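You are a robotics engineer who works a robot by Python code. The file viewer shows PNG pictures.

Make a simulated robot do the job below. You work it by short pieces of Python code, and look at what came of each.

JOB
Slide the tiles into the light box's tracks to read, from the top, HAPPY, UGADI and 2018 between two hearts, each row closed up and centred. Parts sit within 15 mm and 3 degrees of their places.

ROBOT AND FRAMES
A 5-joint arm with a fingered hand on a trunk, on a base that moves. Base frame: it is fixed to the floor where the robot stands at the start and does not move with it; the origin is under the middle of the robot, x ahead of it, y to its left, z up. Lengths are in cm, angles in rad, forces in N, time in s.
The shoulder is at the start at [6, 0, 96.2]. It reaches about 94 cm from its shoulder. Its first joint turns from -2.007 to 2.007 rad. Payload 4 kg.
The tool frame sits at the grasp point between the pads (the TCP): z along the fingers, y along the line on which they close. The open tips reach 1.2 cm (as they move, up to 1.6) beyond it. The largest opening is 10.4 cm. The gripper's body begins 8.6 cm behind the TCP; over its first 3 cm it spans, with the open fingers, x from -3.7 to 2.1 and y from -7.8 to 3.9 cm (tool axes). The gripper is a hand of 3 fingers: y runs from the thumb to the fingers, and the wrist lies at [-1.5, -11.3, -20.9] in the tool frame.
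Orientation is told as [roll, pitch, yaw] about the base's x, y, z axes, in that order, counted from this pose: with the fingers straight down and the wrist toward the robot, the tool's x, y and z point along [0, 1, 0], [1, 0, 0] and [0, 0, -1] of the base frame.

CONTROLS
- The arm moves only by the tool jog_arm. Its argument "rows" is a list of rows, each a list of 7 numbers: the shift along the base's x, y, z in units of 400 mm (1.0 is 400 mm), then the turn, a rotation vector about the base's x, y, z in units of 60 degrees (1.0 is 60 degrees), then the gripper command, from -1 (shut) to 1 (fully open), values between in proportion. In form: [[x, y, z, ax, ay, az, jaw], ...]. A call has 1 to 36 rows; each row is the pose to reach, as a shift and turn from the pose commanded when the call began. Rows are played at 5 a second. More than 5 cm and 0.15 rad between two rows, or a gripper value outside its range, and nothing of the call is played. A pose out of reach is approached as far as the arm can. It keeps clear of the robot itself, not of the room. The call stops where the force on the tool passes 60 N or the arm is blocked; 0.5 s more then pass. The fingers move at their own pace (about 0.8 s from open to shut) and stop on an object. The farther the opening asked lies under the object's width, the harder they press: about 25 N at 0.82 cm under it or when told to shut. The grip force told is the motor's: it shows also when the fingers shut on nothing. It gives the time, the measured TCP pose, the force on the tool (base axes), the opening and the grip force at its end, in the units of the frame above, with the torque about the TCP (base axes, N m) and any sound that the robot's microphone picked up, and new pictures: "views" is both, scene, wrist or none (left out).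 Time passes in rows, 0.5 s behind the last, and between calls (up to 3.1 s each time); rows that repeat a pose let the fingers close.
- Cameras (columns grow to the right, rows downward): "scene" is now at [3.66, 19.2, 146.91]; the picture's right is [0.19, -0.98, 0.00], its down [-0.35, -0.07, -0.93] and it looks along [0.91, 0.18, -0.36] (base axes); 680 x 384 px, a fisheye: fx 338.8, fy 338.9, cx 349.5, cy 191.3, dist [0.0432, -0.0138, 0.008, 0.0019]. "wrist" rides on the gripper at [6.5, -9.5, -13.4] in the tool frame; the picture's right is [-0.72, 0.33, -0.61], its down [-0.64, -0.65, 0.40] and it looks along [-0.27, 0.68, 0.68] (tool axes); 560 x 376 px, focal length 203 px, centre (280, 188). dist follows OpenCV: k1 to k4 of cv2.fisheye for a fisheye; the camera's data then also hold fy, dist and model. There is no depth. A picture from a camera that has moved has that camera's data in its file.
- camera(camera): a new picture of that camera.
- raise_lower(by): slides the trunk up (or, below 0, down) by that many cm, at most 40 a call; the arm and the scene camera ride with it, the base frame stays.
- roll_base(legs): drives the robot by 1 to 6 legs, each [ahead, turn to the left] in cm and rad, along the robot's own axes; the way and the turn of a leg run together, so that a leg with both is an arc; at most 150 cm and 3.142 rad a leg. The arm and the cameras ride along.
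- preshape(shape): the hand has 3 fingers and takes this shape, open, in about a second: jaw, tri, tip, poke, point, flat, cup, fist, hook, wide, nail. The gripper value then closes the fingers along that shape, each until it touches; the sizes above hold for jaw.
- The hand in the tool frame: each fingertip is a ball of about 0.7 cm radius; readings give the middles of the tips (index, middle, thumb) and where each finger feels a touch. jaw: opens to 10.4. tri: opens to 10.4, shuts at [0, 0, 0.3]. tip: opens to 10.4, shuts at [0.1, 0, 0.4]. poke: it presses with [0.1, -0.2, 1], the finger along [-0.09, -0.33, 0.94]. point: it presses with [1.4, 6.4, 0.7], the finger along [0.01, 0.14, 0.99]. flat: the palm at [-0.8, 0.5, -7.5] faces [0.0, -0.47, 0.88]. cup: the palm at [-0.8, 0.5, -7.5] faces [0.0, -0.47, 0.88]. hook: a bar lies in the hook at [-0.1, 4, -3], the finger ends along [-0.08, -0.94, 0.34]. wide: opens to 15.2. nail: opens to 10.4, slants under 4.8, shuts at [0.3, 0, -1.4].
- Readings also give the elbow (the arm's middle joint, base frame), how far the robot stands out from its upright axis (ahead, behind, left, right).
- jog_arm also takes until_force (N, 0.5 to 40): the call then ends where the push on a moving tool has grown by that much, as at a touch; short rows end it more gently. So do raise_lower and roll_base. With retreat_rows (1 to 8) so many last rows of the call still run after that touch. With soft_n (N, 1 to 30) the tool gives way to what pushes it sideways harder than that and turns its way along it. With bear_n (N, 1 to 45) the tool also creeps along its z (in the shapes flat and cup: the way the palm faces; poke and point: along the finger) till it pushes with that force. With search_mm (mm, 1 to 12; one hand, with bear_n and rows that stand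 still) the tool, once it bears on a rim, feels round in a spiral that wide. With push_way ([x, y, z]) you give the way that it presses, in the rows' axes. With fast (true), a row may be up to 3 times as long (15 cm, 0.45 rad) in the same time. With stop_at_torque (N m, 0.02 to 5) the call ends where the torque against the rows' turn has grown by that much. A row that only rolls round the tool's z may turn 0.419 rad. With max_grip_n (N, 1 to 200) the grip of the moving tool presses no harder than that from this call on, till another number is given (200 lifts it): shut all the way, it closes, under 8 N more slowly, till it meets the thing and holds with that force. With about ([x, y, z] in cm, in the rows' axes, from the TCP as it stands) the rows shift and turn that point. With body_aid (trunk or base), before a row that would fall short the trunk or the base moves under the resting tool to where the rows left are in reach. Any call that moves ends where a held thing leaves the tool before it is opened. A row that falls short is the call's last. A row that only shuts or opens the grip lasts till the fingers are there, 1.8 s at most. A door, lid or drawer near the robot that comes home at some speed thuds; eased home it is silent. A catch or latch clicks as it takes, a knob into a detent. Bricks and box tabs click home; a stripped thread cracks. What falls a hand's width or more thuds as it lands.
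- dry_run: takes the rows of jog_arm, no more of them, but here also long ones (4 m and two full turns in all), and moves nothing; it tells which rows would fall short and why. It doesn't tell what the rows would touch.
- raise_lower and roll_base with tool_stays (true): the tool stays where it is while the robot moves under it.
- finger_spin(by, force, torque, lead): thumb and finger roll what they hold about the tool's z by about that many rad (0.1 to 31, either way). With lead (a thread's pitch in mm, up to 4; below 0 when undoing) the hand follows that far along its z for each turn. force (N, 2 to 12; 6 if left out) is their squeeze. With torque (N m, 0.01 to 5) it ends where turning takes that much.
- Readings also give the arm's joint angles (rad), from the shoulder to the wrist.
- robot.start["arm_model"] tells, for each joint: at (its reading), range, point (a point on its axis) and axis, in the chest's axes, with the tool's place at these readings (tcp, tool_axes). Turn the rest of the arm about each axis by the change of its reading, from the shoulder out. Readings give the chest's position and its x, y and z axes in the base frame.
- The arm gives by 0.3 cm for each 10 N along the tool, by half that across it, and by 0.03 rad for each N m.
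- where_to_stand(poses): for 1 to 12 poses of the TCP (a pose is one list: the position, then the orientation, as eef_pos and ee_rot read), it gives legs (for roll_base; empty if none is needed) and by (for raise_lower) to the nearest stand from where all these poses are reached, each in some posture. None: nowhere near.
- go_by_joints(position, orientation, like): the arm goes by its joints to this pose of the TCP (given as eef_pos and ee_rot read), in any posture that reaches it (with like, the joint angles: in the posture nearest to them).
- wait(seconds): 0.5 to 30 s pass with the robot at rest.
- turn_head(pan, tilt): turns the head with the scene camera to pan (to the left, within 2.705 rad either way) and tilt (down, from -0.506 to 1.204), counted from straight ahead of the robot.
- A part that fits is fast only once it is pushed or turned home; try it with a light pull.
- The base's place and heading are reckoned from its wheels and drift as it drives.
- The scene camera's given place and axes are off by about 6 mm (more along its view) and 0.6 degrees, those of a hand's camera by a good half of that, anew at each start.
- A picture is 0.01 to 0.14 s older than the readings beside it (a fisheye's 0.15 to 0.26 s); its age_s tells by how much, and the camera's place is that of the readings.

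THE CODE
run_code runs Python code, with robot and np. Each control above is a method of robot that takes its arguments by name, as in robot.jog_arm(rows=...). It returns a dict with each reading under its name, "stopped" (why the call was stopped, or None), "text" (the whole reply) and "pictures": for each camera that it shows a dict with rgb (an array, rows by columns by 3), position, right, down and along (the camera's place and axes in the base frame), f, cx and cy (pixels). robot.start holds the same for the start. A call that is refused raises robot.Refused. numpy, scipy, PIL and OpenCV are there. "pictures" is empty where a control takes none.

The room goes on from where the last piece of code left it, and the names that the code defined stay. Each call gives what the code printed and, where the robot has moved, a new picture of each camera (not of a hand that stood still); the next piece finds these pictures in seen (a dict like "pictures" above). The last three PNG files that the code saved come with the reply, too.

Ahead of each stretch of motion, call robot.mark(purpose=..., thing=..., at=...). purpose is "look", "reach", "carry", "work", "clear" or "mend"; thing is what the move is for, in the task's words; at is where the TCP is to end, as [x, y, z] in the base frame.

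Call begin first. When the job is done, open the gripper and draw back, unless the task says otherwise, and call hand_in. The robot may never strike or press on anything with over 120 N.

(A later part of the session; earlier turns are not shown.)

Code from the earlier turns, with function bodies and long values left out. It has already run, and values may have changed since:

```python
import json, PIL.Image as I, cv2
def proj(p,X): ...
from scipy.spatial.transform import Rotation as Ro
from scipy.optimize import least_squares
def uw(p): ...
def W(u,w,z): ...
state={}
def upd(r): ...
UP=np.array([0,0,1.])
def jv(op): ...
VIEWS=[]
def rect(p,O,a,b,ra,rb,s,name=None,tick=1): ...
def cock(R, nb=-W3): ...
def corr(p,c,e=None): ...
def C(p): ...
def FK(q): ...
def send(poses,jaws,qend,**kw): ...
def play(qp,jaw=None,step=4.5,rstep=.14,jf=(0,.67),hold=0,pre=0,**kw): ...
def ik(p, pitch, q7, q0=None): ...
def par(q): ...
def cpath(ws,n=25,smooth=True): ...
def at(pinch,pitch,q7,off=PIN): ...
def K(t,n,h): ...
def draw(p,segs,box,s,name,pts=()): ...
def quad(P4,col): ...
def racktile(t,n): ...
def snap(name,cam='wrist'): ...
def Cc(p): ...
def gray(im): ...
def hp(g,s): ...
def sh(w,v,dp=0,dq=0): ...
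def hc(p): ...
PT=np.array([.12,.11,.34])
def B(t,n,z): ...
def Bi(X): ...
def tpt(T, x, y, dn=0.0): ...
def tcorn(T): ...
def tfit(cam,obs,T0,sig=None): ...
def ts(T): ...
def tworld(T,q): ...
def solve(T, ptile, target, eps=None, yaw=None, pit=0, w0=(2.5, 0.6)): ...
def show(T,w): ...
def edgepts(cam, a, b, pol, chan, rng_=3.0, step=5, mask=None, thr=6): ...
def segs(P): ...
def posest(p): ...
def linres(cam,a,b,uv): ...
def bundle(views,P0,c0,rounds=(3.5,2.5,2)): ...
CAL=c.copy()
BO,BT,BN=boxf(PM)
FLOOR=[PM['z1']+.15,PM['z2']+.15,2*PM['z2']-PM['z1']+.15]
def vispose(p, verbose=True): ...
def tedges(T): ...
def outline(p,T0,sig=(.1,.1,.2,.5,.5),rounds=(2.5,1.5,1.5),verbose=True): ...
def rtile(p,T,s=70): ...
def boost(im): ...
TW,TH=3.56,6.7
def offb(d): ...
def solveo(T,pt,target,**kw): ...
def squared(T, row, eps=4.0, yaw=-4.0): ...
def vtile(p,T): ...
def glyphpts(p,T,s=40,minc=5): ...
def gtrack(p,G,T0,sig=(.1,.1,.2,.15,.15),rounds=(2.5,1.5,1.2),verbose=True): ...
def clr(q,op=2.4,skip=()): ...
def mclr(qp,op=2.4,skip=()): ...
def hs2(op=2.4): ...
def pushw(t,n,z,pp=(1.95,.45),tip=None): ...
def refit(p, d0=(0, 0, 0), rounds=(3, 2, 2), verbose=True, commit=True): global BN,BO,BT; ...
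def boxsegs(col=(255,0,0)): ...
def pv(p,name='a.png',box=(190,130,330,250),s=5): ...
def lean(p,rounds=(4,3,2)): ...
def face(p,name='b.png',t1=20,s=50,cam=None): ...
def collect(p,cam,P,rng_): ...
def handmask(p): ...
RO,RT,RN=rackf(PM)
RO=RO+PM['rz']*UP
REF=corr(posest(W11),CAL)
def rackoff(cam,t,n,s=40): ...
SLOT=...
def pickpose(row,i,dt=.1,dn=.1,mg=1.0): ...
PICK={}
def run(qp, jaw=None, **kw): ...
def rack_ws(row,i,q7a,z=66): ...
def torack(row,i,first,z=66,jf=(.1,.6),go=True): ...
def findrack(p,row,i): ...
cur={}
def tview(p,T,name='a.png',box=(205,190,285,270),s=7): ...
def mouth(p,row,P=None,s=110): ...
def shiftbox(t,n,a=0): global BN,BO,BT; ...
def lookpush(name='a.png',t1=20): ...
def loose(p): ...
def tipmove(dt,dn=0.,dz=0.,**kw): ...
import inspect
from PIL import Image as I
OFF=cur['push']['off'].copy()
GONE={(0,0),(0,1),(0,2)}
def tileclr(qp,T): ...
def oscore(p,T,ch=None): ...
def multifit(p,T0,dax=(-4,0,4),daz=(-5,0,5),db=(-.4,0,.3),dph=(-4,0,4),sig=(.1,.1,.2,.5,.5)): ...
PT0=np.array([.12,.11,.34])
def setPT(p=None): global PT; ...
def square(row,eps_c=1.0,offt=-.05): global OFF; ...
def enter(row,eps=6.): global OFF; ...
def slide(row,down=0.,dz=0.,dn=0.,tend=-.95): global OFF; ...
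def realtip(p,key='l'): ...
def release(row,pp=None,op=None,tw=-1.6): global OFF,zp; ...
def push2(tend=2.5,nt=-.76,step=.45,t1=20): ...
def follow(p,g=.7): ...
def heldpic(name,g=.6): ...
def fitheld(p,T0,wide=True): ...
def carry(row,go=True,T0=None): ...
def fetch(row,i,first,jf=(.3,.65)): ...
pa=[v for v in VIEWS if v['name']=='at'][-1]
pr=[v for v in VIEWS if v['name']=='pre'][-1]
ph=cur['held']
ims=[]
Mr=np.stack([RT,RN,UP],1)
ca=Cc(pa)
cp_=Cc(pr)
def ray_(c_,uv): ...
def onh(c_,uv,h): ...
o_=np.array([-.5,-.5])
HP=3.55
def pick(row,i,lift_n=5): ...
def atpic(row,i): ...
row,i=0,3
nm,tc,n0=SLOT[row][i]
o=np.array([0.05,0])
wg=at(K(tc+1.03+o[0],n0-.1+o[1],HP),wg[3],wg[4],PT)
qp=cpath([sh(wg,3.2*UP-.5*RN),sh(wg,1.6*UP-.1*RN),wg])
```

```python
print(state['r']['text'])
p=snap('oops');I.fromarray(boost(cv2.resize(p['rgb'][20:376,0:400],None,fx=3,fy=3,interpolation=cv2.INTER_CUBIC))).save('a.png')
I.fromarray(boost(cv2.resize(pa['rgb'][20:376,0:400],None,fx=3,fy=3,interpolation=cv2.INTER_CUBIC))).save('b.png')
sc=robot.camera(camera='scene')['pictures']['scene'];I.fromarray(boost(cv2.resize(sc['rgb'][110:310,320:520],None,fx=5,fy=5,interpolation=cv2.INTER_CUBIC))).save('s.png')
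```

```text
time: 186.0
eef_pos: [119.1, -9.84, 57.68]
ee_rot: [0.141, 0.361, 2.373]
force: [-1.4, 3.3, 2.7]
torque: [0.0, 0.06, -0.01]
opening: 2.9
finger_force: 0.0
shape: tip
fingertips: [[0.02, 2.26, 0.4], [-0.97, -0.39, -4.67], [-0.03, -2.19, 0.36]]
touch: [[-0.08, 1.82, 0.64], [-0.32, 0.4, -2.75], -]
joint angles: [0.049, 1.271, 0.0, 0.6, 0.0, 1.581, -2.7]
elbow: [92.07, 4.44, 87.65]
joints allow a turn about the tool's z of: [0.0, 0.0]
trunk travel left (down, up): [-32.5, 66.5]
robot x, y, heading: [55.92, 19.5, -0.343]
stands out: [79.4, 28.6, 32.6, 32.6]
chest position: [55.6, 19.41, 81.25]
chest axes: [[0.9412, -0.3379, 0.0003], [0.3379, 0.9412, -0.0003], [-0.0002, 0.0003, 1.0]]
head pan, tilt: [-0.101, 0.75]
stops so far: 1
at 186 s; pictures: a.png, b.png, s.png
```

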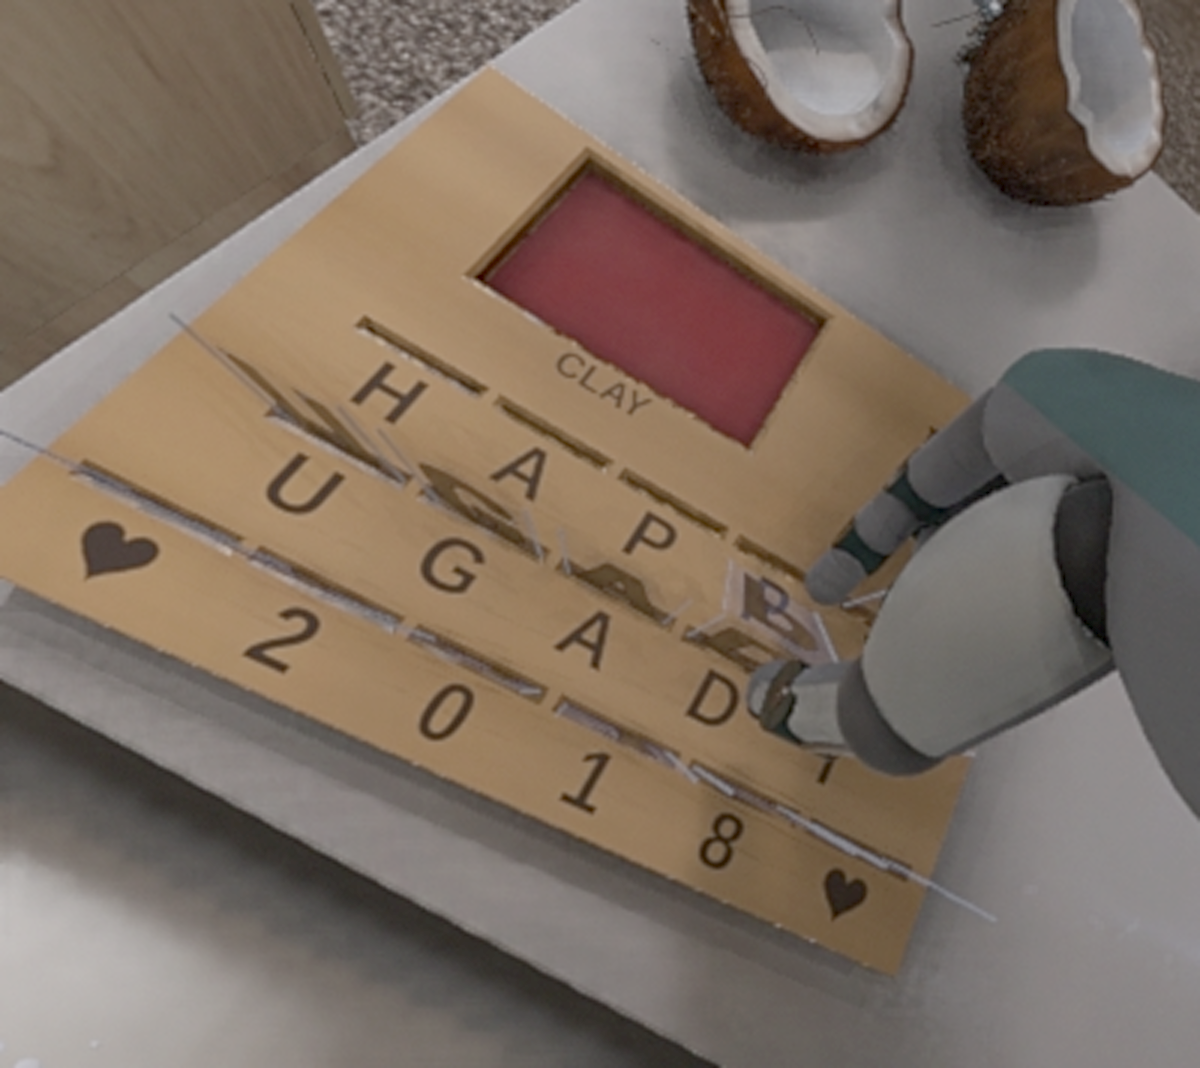

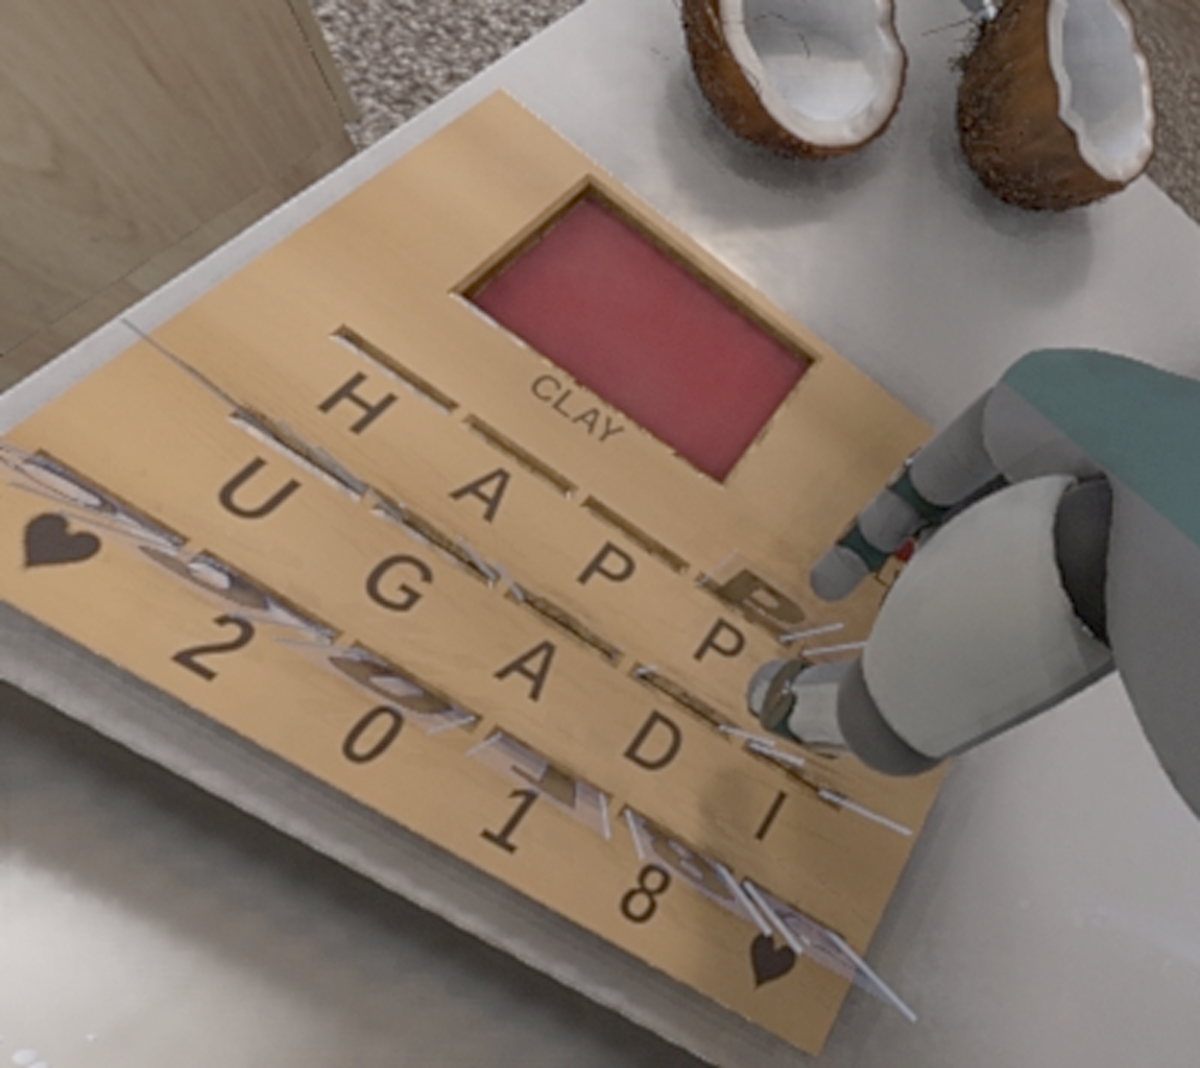

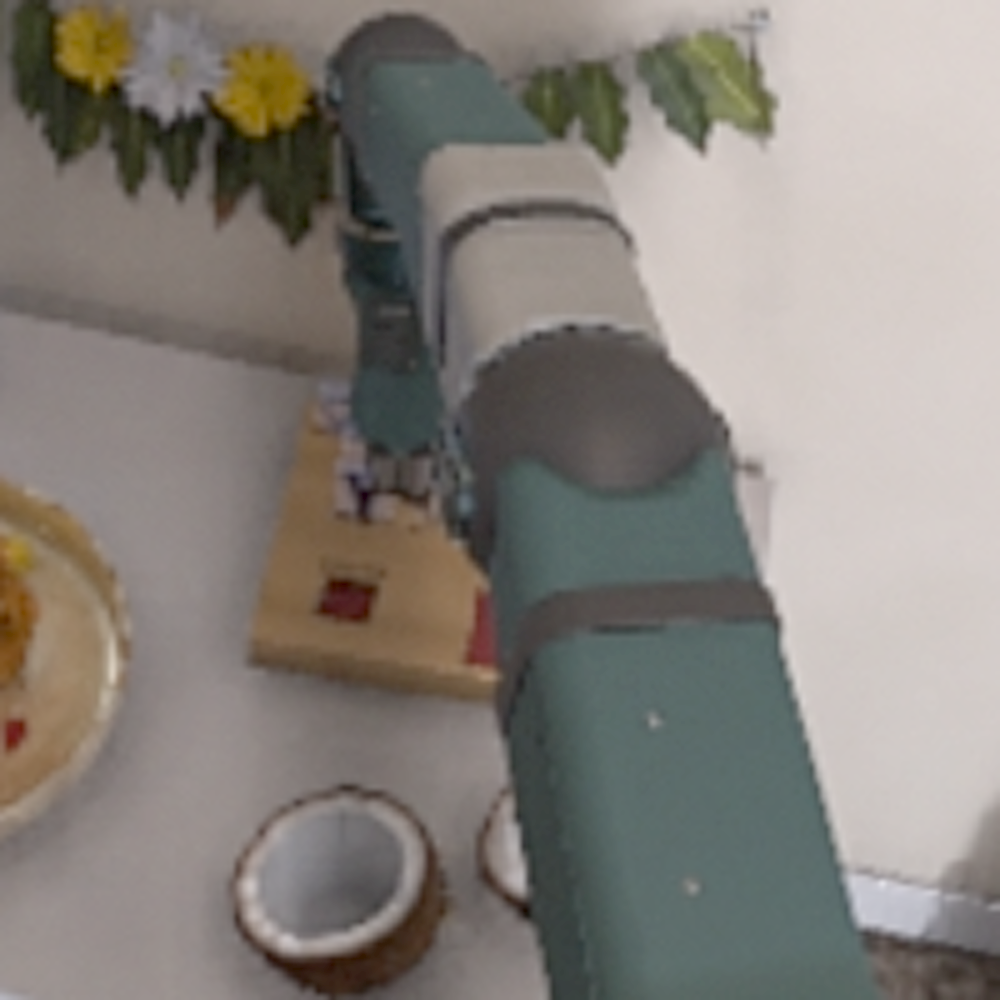

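```python
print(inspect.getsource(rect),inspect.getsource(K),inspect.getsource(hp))
RO0,RT0,RN0=RO.copy(),RT.copy(),RN.copy()
po=p
def camr(p):
    o=corr(posest(p),CAL);o['rgb']=p['rgb'];return o
ims=[rect(camr(v),RO,RT,RN,(-3,30),(-5,23),20) for v in (pa,ph,po)]
I.fromarray(boost(np.hstack(ims))).save('a.png')
```

```text
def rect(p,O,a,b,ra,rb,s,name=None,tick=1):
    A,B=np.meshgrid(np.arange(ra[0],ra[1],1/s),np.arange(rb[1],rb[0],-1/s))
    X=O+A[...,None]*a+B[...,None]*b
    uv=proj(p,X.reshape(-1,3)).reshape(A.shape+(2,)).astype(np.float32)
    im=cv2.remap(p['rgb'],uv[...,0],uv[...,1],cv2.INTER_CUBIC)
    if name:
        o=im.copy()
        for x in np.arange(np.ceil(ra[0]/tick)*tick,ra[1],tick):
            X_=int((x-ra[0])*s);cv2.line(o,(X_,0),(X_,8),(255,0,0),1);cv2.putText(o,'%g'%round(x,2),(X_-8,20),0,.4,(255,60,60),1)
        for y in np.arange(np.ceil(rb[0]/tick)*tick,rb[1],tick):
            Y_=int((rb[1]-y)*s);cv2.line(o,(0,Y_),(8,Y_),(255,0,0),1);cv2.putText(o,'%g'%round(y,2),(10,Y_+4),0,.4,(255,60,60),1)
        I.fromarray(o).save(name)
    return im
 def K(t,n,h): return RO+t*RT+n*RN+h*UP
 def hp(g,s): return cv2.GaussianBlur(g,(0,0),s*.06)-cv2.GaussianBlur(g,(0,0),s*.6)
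at 186 s; pictures: a.png
```

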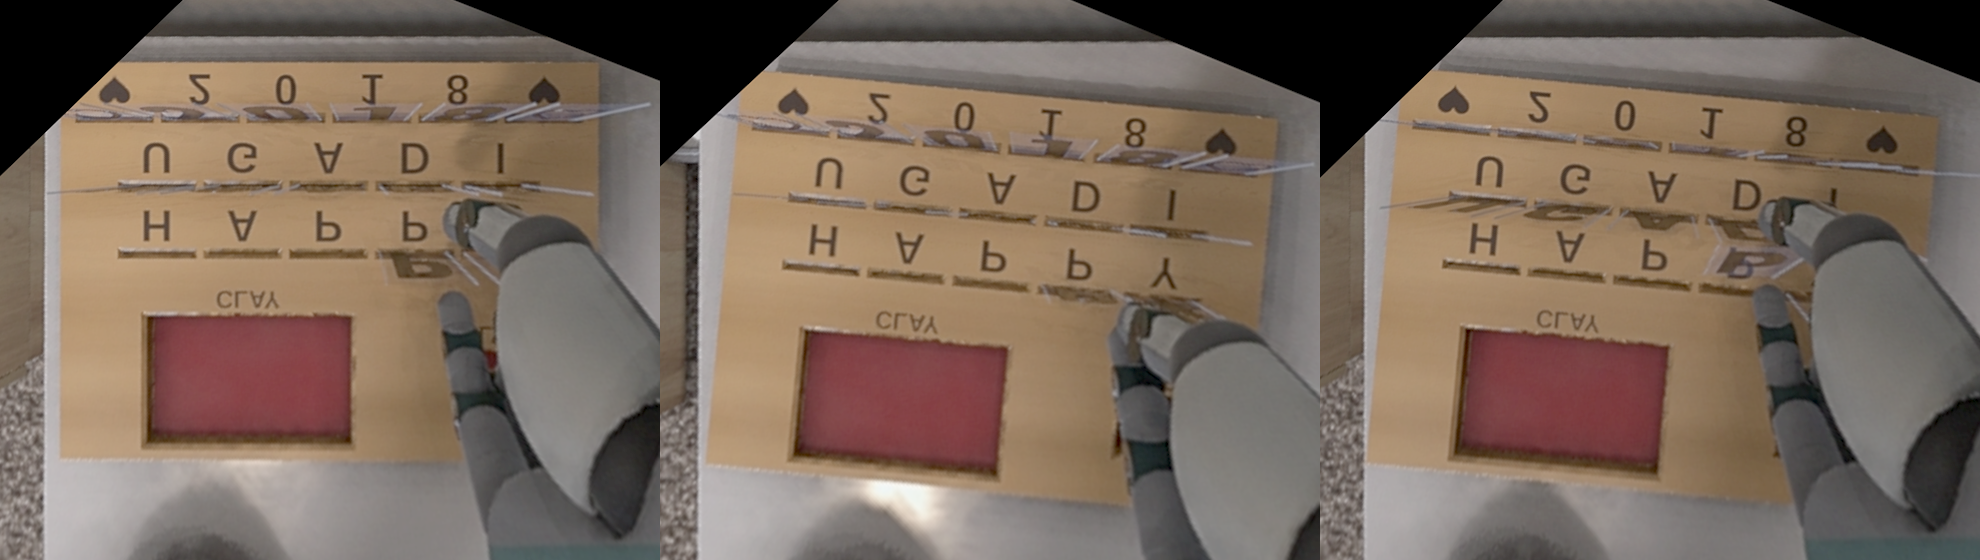

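```python
RREF=(RO0.copy(),RT0.copy(),RN0.copy())
LAB=[(rr,ii) for rr in SLOT for ii in range(len(SLOT[rr]))]
def rackfit(cam,x0=(0,0,0),rg=1.0,s=30,verbose=True):
    # rack pose (shift t,n in its first frame about the point t=13.4,n=13.7, turn) from the labels
    O0,T0,N0=RREF;piv=O0+13.4*T0+13.7*N0;x=np.array(x0,float)
    def frame(x):
        Rm=Ro.from_rotvec(x[2]*UP).as_matrix();return piv+x[0]*T0+x[1]*N0+Rm@(O0-piv),Rm@T0,Rm@N0
    for it in range(2):
        O,T_,N_=frame(x);A=[];Bv=[]
        for rr,ii in LAB:
            nm,t,n=SLOT[rr][ii]
            ref=hp(gray(rect(REF,O0,T0,N0,(t-1.2,t+1.2),(n+.55,n+2.4),s)),s)
            im=hp(gray(rect(cam,O,T_,N_,(t-1.2-rg,t+1.2+rg),(n+.55-rg,n+2.4+rg),s)),s)
            m=cv2.matchTemplate(im,ref,cv2.TM_CCOEFF_NORMED);_,v,_,(u_,v_)=cv2.minMaxLoc(m)
            if v>.85:A.append((t,n+1.5));Bv.append(O+(t+u_/s-rg)*T_+(n+1.5+rg-v_/s)*N_)
        A=np.array(A);Bv=np.array(Bv)
        def f(x):
            O,T_,N_=frame(x);return ((O+A[:,:1]*T_+A[:,1:]*N_-Bv)[:,:2]).ravel()/.04
        o=least_squares(f,x,loss='soft_l1');x=o.x
    if verbose:print('rack at t %.2f n %.2f turn %.2f deg, %d labels, rms %.2f'%(x[0],x[1],np.degrees(x[2]),len(A),o.fun.std()*.04))
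    return x,frame(x)
print(np.cross(RT0,RN0))
rackfit(camr(pa))
xh,_=rackfit(camr(ph),(0.3,-1.4,np.radians(5)),rg=1.2)
xo,fo=rackfit(camr(po),xh,rg=1.2)
RO,RT,RN=fo;RX=xo
c_=camr(po)
segs_=[]
for rr,ii in [(0,3),(0,4),(1,2),(1,3),(1,4)]:segs_+=quad(racktile(*SLOT[rr][ii][1:]),(0,255,0))
a=draw(c_,[],(215,185,305,260),9,None);b=draw(c_,segs_,(215,185,305,260),9,None)
I.fromarray(boost(np.hstack([a,b]))).save('a.png')
Mr=np.stack([RT,RN,UP],1)
print('cam',(c_['position']-RO)@Mr)
for v in list(state['r']['fingertips'])+[t for t in state['r']['touch'] if t]:print(v,(po['tp']+po['tR']@np.array(v)-RO)@Mr)
```

```text
[ 0.  0. -1.]
rack at t -0.03 n 0.05 turn 0.05 deg, 10 labels, rms 0.01
rack at t 0.45 n -1.48 turn 5.33 deg, 12 labels, rms 0.02
rack at t 0.48 n -1.41 turn 5.33 deg, 9 labels, rms 0.00
cam [14.14 15.5  20.15]
[0.02, 2.26, 0.4] [18.61 10.28  2.92]
[-0.97, -0.39, -4.67] [20.24 11.17  8.42]
[-0.03, -2.19, 0.36] [18.34 14.42  4.52]
[-0.08, 1.82, 0.64] [18.64 10.78  2.84]
[-0.32, 0.4, -2.75] [19.34 10.99  6.45]
at 186 s; pictures: a.png
```

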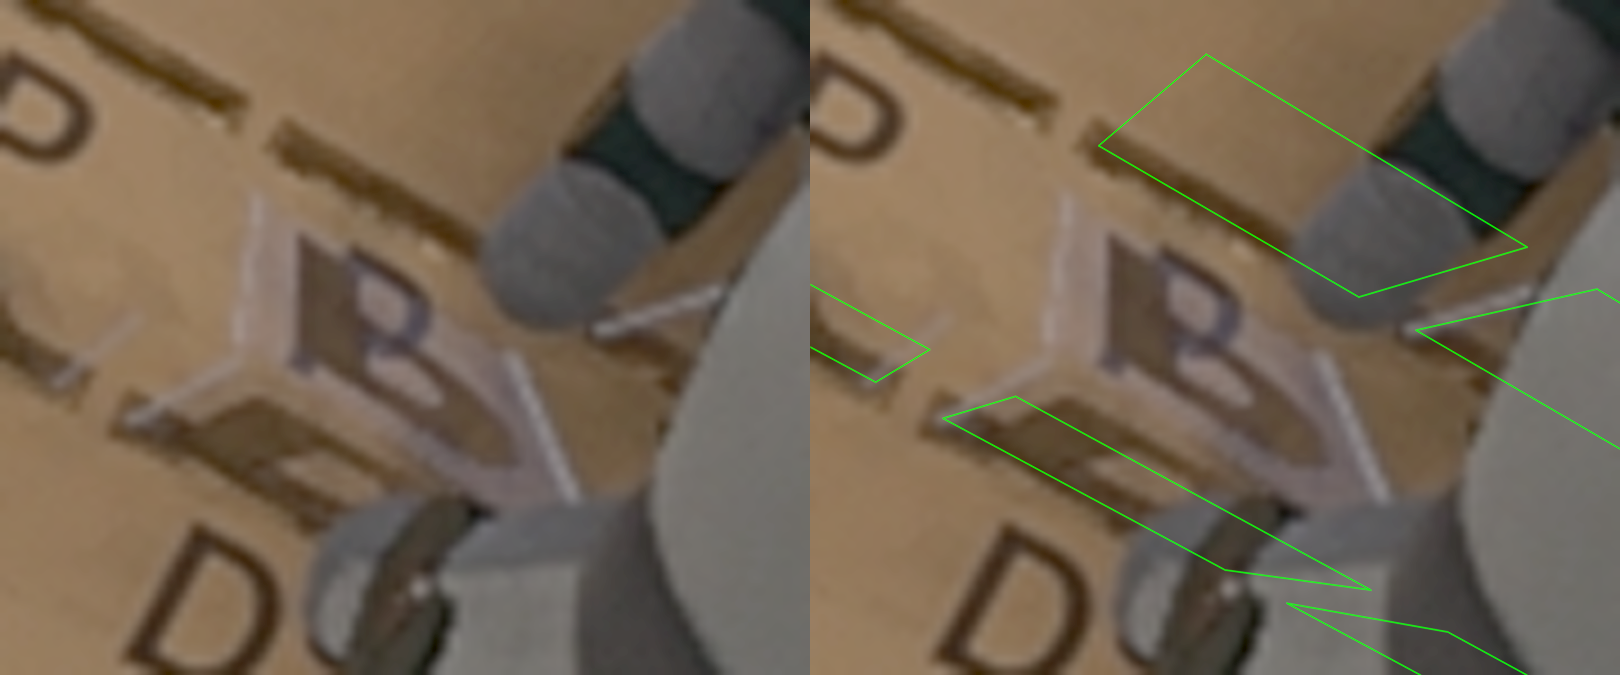

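```python
r=upd(robot.wait(seconds=.5));print(r['text'])
p=snap('oops2');c_=camr(p)
I.fromarray(boost(draw(c_,[],(215,185,305,260),10,None))).save('a.png')
```

```text
time: 186.7
eef_pos: [119.04, -9.92, 57.62]
ee_rot: [0.14, 0.362, 2.372]
force: [-0.1, -0.5, -0.3]
mean force: [-0.23, -0.08, 0.01]
torque: [-0.03, -0.03, -0.01]
opening: 2.62
finger_force: 0.0
shape: tip
fingertips: [[0.02, 1.88, 0.38], [-0.97, -0.39, -4.67], [-0.05, -2.02, 0.33]]
joint angles: [0.051, 1.271, 0.0, 0.6, 0.0, 1.576, -2.7]
elbow: [92.07, 4.44, 87.65]
trunk travel left (down, up): [-32.5, 66.5]
robot x, y, heading: [55.93, 19.5, -0.345]
stands out: [79.4, 28.6, 32.6, 32.6]
chest position: [55.63, 19.39, 81.25]
chest axes: [[0.9411, -0.3381, -0.0001], [0.3381, 0.9411, -0.0001], [0.0001, 0.0, 1.0]]
head pan, tilt: [-0.101, 0.75]
stops so far: 1
at 187 s; pictures: scene, wrist, a.png
```

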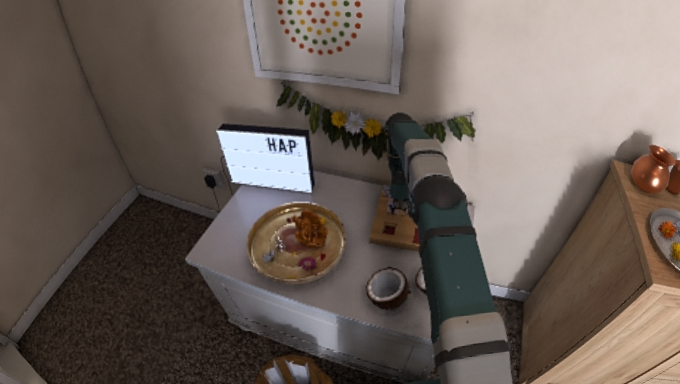

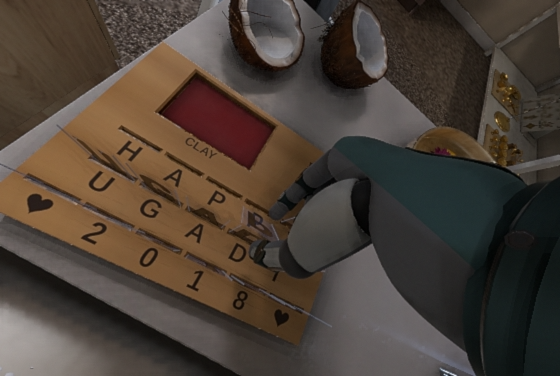

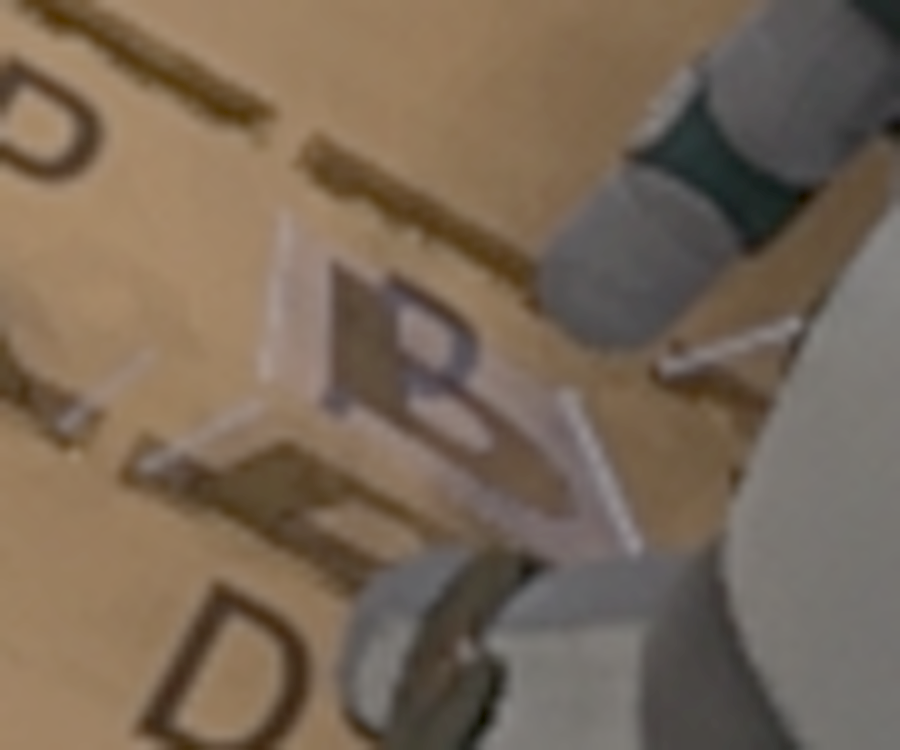

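```python
po=p;xo,fo=rackfit(camr(po),RX);RO,RT,RN=fo;RX=xo;Mr=np.stack([RT,RN,UP],1)
c_=camr(po);o_=np.array([215-.5,185-.5])
px=lambda u,v:np.array([u,v])/10+o_
A_=onh(c_,px(287,215),0);B_=onh(c_,px(568,392),0);print(A_,B_,np.linalg.norm(A_-B_))
def ptile(x):
    t,n,yw,ln=x;l=np.array([np.cos(yw),np.sin(yw),0]);nn=np.array([-np.sin(yw),np.cos(yw),0]);u=np.cos(ln)*np.array([0,0,1.])+np.sin(ln)*nn
    c0=np.array([t,n,0.]);return [RO+Mr@v for v in (c0-1.725*l,c0+1.725*l,c0+1.725*l+6.7*u,c0-1.725*l+6.7*u)]
def f(x):
    C_=ptile(x);return np.r_[proj(c_,C_[0])[0]-px(287,215),proj(c_,C_[1])[0]-px(568,392),linres(c_,C_[0],C_[3],np.array([px(268,350)])),linres(c_,C_[1],C_[2],np.array([px(637,550)]))]
o=least_squares(f,[17.7,11,0,.4]);print(o.x[:2],np.degrees(o.x[2:]),o.fun.round(2));XP=o.x
print([(v-RO)@Mr for v in ptile(XP)])
for h in (4.7,4.9):print('D top corner',onh(c_,px(262,403),h))
a=draw(c_,quad(ptile(XP),(0,255,0)),(215,185,305,260),10,None);I.fromarray(boost(a)).save('a.png')
for v in list(state['r']['fingertips']):print(v,(po['tp']+po['tR']@np.array(v)-RO)@Mr)
print((po['tR'].T@Mr).T.round(2))
```

```text
rack at t 0.44 n -1.40 turn 5.35 deg, 9 labels, rms 0.02
[15.94 10.92  0.  ] [19.36 11.07  0.  ] 3.4195636776635476
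[17.65 11.  ] [ 2.43 22.17] [-0.11 -0.07  0.14  0.08 -0.03  0.02]
[array([15.93, 10.92,  0.  ]), array([19.38, 11.07,  0.  ]), array([19.27, 13.6 ,  6.2 ]), array([15.82, 13.45,  6.2 ])]
D top corner [16.05 13.32  4.7 ]
D top corner [16.03 13.34  4.9 ]
[0.02, 1.88, 0.38] [18.54 10.62  3.01]
[-0.97, -0.39, -4.67] [20.18 11.16  8.36]
[-0.05, -2.02, 0.33] [18.32 14.25  4.43]
[[-0.98  0.08 -0.17]
 [-0.13 -0.93  0.34]
 [ 0.13 -0.35 -0.93]]
at 187 s; pictures: a.png
```

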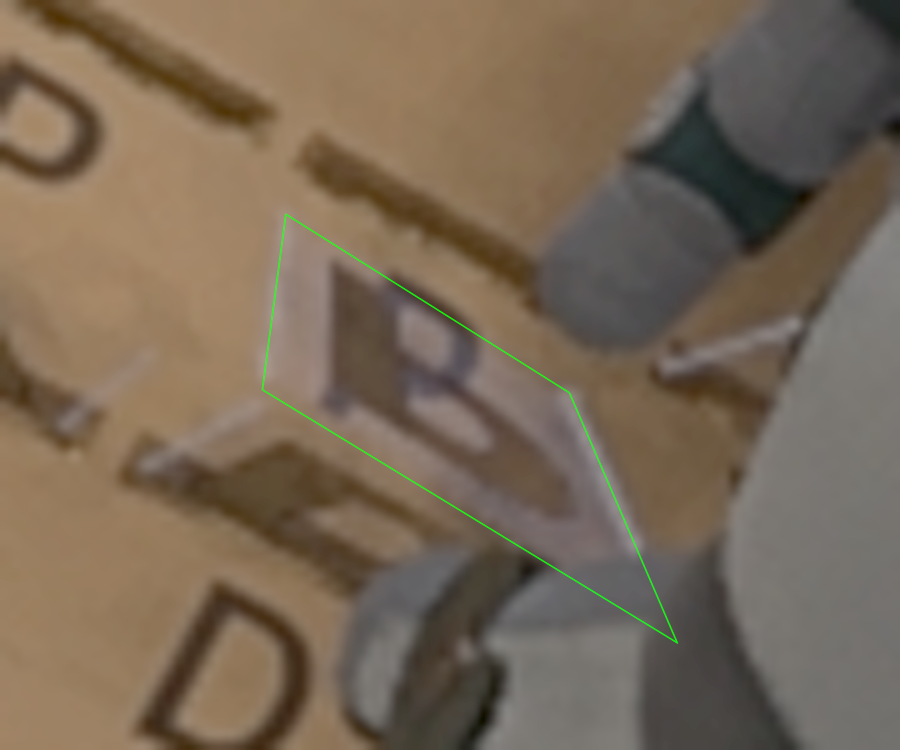

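```python
w0=par(state['qc']);pin=(po['tp']+po['tR']@PT0-RO)@Mr;print(pin)
d=lambda t,n,h:sh(w0,t*RT+n*RN+h*UP)
ws=[d(.05,0.02,.9),d(.1,-.35,1.27),d(.15,-.9,1.47),d(18.6-pin[0],11.05-pin[1],5.42-pin[2])]
robot.mark(purpose='mend',thing='tile P, stand it up and pinch it',at=[float(x) for x in ws[-1][:3]])
qp=cpath(ws);print(mclr(qp,2.5))
r=play(qp,step=.45,until_force=2.)
p=snap('up');c_=camr(p);print((p['tp']+p['tR']@PT0-RO)@Mr)
I.fromarray(boost(draw(c_,[],(215,185,305,260),10,None))).save('a.png')
```

```text
[18.31 12.25  3.69]
{'box': (23.3, 'wr'), 'wall': (1.4, 'wr'), 'idol': (15.2, 'palm'), 'plate': (15.0, 'mid'), 'table': (6.1, 'i1'), 'coco': (13.9, 'i3')}
7 rows t 188.6 | err [-0.03 -0.18  0.14] [-2.  1. -5.] F [-0.6, 0.7, 0.5] T [-0.02, -0.02, 0.02] op 2.62 grip 0.0 chest 81.25 []
[18.68 10.96  5.42]
at 189 s; pictures: scene, wrist, a.png
```

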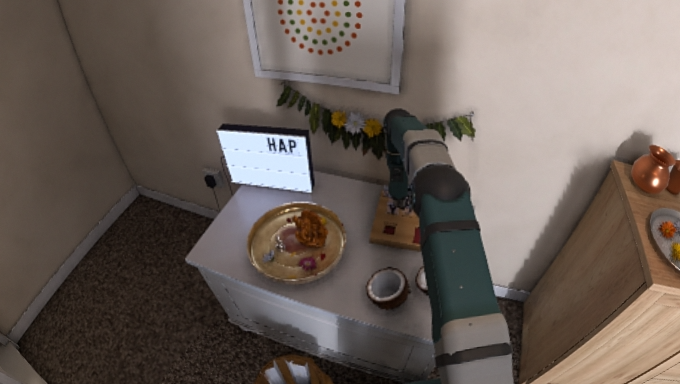

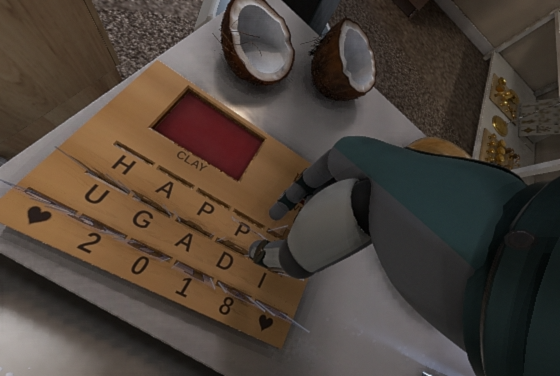

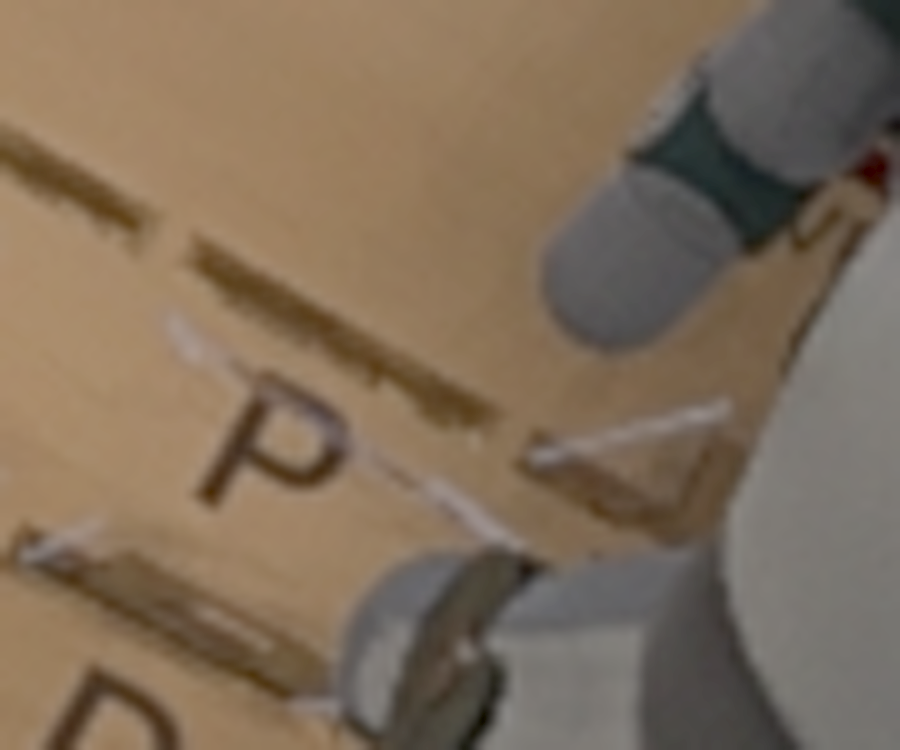

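```python
q=state['qc'];r=send([FK(q)],[-1],q,max_grip_n=5);print(r['fingertips'])
p=snap('held');I.fromarray(boost(draw(hc(p),[],(205,180,305,270),8,None))).save('a.png')
```

```text
1 rows t 190.5 | err [-0.04 -0.19  0.11] [-2.  1. -5.] F [0.0, -0.6, 0.6] T [0.06, 0.0, -0.01] op 0.04 grip 5.1 chest 81.25 ['mean force: [-0.13, -0.05, 0.09]', 'touch: [[0.13, 0.15, 0.28], -, [0.08, 0.04, 0.3]]']
[[0.2, 0.51, 0.41], [-0.91, -0.37, -5.11], [0.03, -0.5, 0.17]]
at 191 s; pictures: scene, wrist, a.png
```

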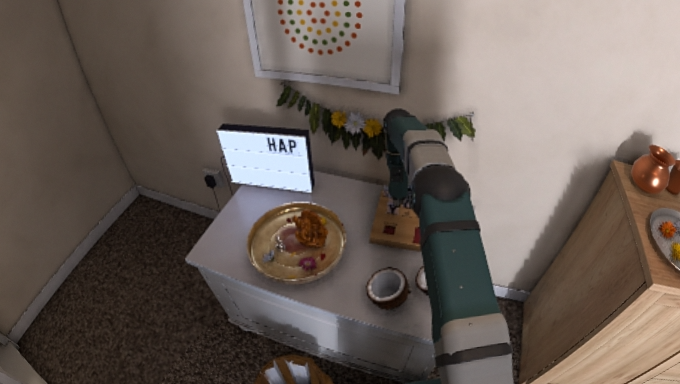

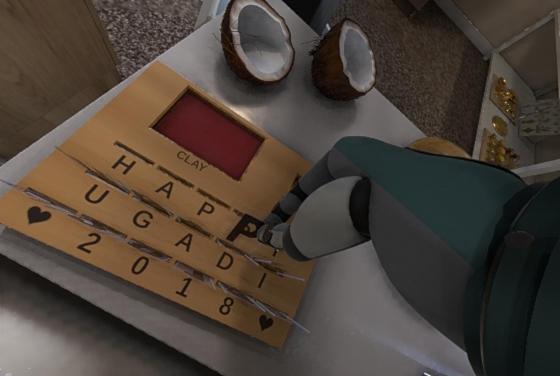

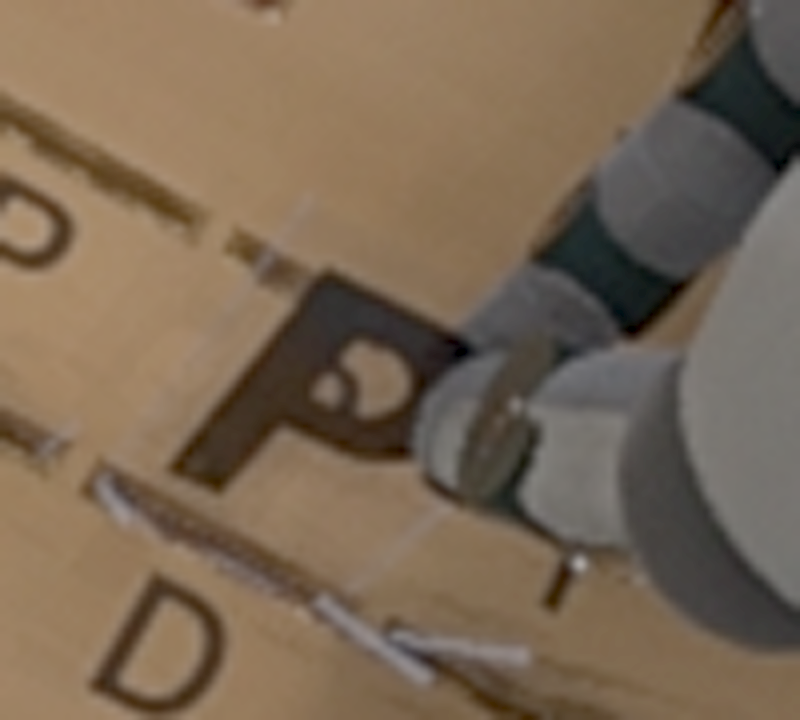

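```python
cur['held']=p;GONE.add((0,3));cur['phi0']=cock(FK(state['qc'])[1],-RN)[3];print(cur['phi0'])
def carry(row,go=True,T0=None,pre=()):
    setPT(cur['held'])
    T=np.array([np.radians(6.5),np.radians(3.5),np.radians(cur['phi0']+2),2.9,1.2]) if T0 is None else T0;cur['T']=T
    zb=FLOOR[row]+(.6 if row<2 else 2.3)
    wP=solve(T,tpt(T,0,TH),(-1.1,1.2,zb),yaw=-7);w=pre[-1] if len(pre) else par(state['qc']);u=uw(w)[0]
    zm=max(67.5,wP[2]-2)
    ws=list(pre)+[np.r_[W(u+.3,uw(w)[1]-1.6,65.7),w[3]-.13,w[4]+.45],np.r_[W((u+47)/2,27,zm),2.9,-0.8],np.r_[wP[:3]-3.5*BT-1.0*BN+UP*(.3 if row==0 else 2.5),wP[3]+.08,wP[4]-.35],wP]
    qp=cpath(ws);print(mclr(qp,.2))
    cs=[[FK(q)[0]+FK(q)[1]@v for v in tcorn(T).values()] for q in qp];cs=np.array(cs).reshape(-1,3)
    tc_=tileclr(qp[8 if len(pre) else 0:],T);print('tile lowest %.1f'%cs[:,2].min(),'to other tiles',tc_,'max t %.2f'%Bi(cs)[:,0].max())
    if not go or tc_[0]<.4:return
    r=run(qp,max_grip_n=4)
    p=heldpic('presq',.8)
    cur['T']=T=fitheld(p,T);cur['G']=glyphpts(p,T);vtile(p,T);tview(p,T)
w=par(state['qc'])
robot.mark(purpose='carry',thing='tile P',at=[float(x) for x in B(-.9,-.1,FLOOR[0]+5.5)])
carry(0,pre=[sh(w,1.0*UP-1.5*RN),sh(w,2.3*UP-2.8*RN)])
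```

```text
8.691143686118041
{'box': (5.1, 'thumb'), 'wall': (1.5, 'i3'), 'idol': (6.7, 'i3'), 'plate': (13.0, 'i2'), 'table': (7.5, 'thumb'), 'coco': (12.4, 'i2')}
tile lowest 53.9 to other tiles (0.63, (1, 3, 0)) max t -1.09
34 rows t 198.6 | err [0.03 0.03 0.12] [4. 1. 0.] F [0.4, 0.5, 0.4] T [0.02, 0.0, 0.01] op 0.04 grip 4.1 chest 81.25 ['touch: [[0.1, 0.01, 0.27], -, [0.11, -0.11, 0.33]]']
box moved t 0.16 n 0.13 turn 0.07 deg ['rail0', 'rail1', 'rail2', 'toplip', 'topb', 'back', 'face0', 'face1', 'face2', 'left2', 'bot'] cost 7.8
vision-cmd (t,n,z) [0.04 0.1  0.11] rot [ 1. -0. -1.] edges 11 cost 7.6
fit 51.5 ax 5.6 az 5.9 phi 11.2 a 2.90 b 1.06 {'L': 13.5, 'To': 8.0, 'Bo': 10.8, 'R': 2.2}
seen: eps,yaw,pit [25.2 -7.6 -2.6] pinch [-6.07  0.81 70.11] {'TL': array([-3.92,  1.24, 72.28]), 'BL': array([-1.06,  0.94, 66.23]), 'BR': array([-4.21,  0.47, 64.76]), 'TR': array([-7.06,  0.78, 70.82])}
at 199 s; pictures: scene, wrist, a.png
```

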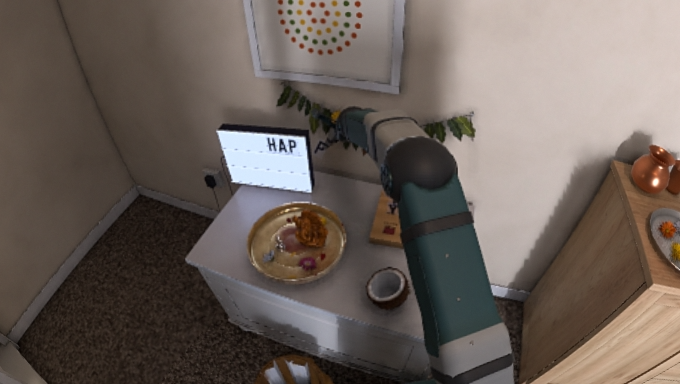

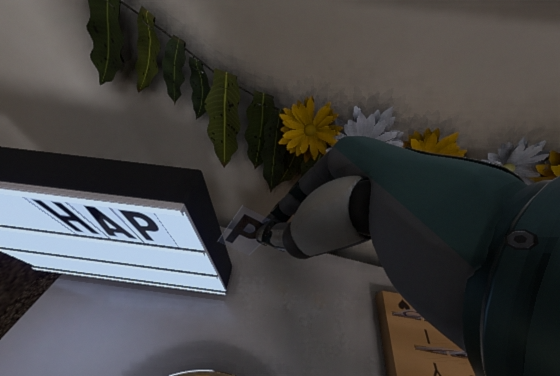

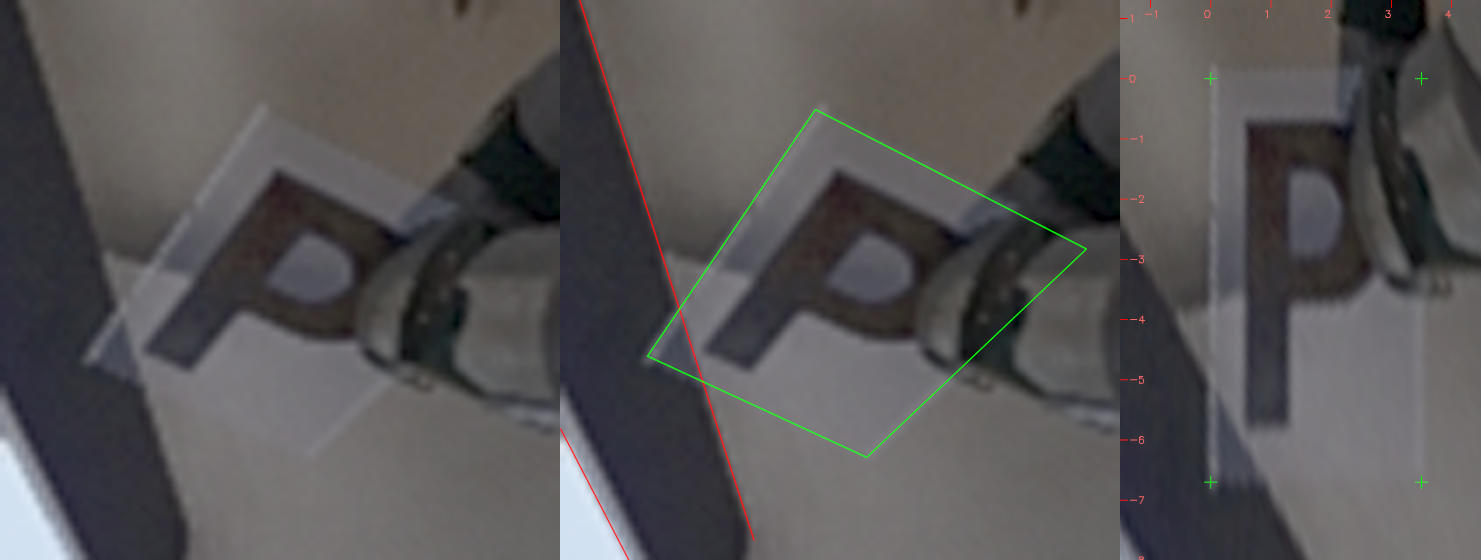

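```python
def fit2(p,T0,dph=(-4,0,4),sigb=.15):
    best=None
    for ph in dph:
        for ax in (-2,1):
            T=np.array(T0)+np.radians([ax,0,ph,0,0])
            try:T=outline(p,T,sig=(.1,.1,.2,.15,sigb),rounds=(2.5,1.5,1.5),verbose=False)
            except Exception:continue
            s_,o=oscore(p,T);s_+=min(o.get('To',0),5)+min(o.get('Bo',0),5)+min(o.get('R',0),2)+min(o.get('L',0),5)
            if best is None or s_>best[0]:best=(s_,T,o)
    print('fit %.1f'%best[0],ts(best[1]),best[2]);To=best[1]
    try:Tg=gtrack(p,cur['G'],To,sig=(.04,.04,.08,.08,.08),rounds=(1.5,1.2))
    except Exception:Tg=To
    return (To+Tg)/2 if abs(Tg-To)[:3].max()<.05 else To
def square(row,eps_c=1.0,offt=-.05):
    global OFF
    p=cur['presq'];T=cur['T'].copy();OFF=p['off']+(offt-p['off']@BT)*BT;w0=par(state['qc'])
    a,c_,pn=tworld(T,state['qc']);bl=c_['BL']+offb(OFF)
    Cpt=B(0,bl[1],bl[2])-OFF;T2=T.copy()
    for _ in range(3):
        w=at(Cpt,w0[3],w0[4],tpt(T2,0,TH));a=tworld(T2,ik(w[:3],*w[3:])[0])[0];T2[2]+=a[0]-np.radians(eps_c)
    ws=[at(Cpt,w0[3],w0[4],tpt(T+(T2-T)*f,0,TH)) for f in np.linspace(0,1,7)];show(T2,ws[-1])
    T3=T2.copy();T3[2]-=np.radians(4);T3[0]-=np.radians(1);print('expect',ts(T3))
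    wE=solveo(T3,tpt(T3,0,TH),(-.35,-.6,FLOOR[row]+.75),eps=6)
    robot.mark(purpose='work',thing="square the tile against the light box's side",at=[float(x) for x in ws[-1][:3]])
    r=play(cpath(ws,8),step=.6)
    robot.mark(purpose='carry',thing='tile into its track',at=[float(x) for x in B(-.9,-.1,FLOOR[row]+5.5)])
    r=play(cpath([sh(ws[-1],-.75*BT-.3*BN),wE]),step=1.1)
    p=heldpic('entry')
    cur['T']=T=fit2(p,T3);vtile(p,T);tview(p,T)
def enter(row,eps=6.,low=.43):
    global OFF
    p=cur['entry'];T=cur['T'];OFF=p['off'].copy();F=FLOOR[row]
    wA=solveo(T,tpt(T,0,TH),(.4,-.5,F+.6),eps=eps);wB=solveo(T,tpt(T,0,TH),(.42,.06,F+.55),eps=eps)
    pn=tworld(T,ik(wB[:3],*wB[3:])[0])[2]+offb(OFF)
    if pn[1]<.13: wB=sh(wB,(.13-pn[1])*BN)
    wC=sh(wB,-low*UP);show(T,wC)
    r=play(cpath([wA,wB,wC]),step=.5)
    p=heldpic('seat',.4)
    Tg=fit2(p,T+np.radians([0,0,-1,0,0]),dph=(-3,0),sigb=.05);print('free',end=' ');a0,c0=vtile(p,T);a,c_=vtile(p,Tg);cur['Ts']=Tg
    hh=lambda a,c_:c_['BL'][2]-c_['BL'][0]*np.tan(np.radians(a[0]))-F
    print('bottom edge over floor at the mouth %.2f (free %.2f)'%(hh(a,c_),hh(a0,c0)));tview(p,Tg);I.fromarray(mouth(p,row,s=80)).save('b.png')
square(0)
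```

```text
q [-0.19  0.95  0.99  0.4   0.92] e 0.01 eps,yaw,pit [ 1.  -3.9 -5.4] pinch [-2.94  1.18 71.68] TL [-0.06  1.48 72.77] BL [ 0.06  0.84 66.11] BR [-3.43  0.61 66.07]
expect ax 4.6 az 5.9 phi 31.3 a 2.90 b 1.06
9 rows t 200.7 | err [ 0.14 -0.12  0.04] [ 2.  1. -1.] F [-0.8, -1.2, 0.2] T [-0.01, 0.02, 0.02] op 0.04 grip 3.8 chest 81.25 ['touch: [[0.12, 0.18, 0.29], -, [0.0, 0.01, 0.29]]']
4 rows t 201.9 | err [ 0.17 -0.11 -0.06] [ 1. -1. -3.] F [-0.4, 0.4, -0.2] T [0.0, 0.0, 0.02] op 0.04 grip 3.8 chest 81.25 ['touch: [[0.09, 0.07, 0.33], -, [0.0, -0.02, 0.29]]']
box moved t 0.02 n -0.00 turn 0.08 deg ['rail0', 'rail1', 'rail2', 'toplip', 'topb', 'back', 'face1', 'left1', 'face2', 'left2', 'bot'] cost 5.7
vision-cmd (t,n,z) [0.04 0.24 0.07] rot [ 2. -1. -2.] edges 11 cost 5.5
fit 45.3 ax 8.7 az 6.9 phi 32.0 a 2.93 b 1.02 {'L': 10.6, 'To': 8.5, 'Bo': 10.8, 'R': 0.2}
glyph ax 9.0 az 7.4 phi 32.3 a 2.92 b 1.04 n 140 of 644 mad 0.09
seen: eps,yaw,pit [5.1 1.2 1.3] pinch [-3.78 -0.55 71.72] {'TL': array([-0.96, -0.64, 73.01]), 'BL': array([-0.36, -0.49, 66.34]), 'BR': array([-3.85, -0.42, 66.03]), 'TR': array([-4.44, -0.56, 72.7 ])}
at 202 s; pictures: scene, wrist, a.png
```

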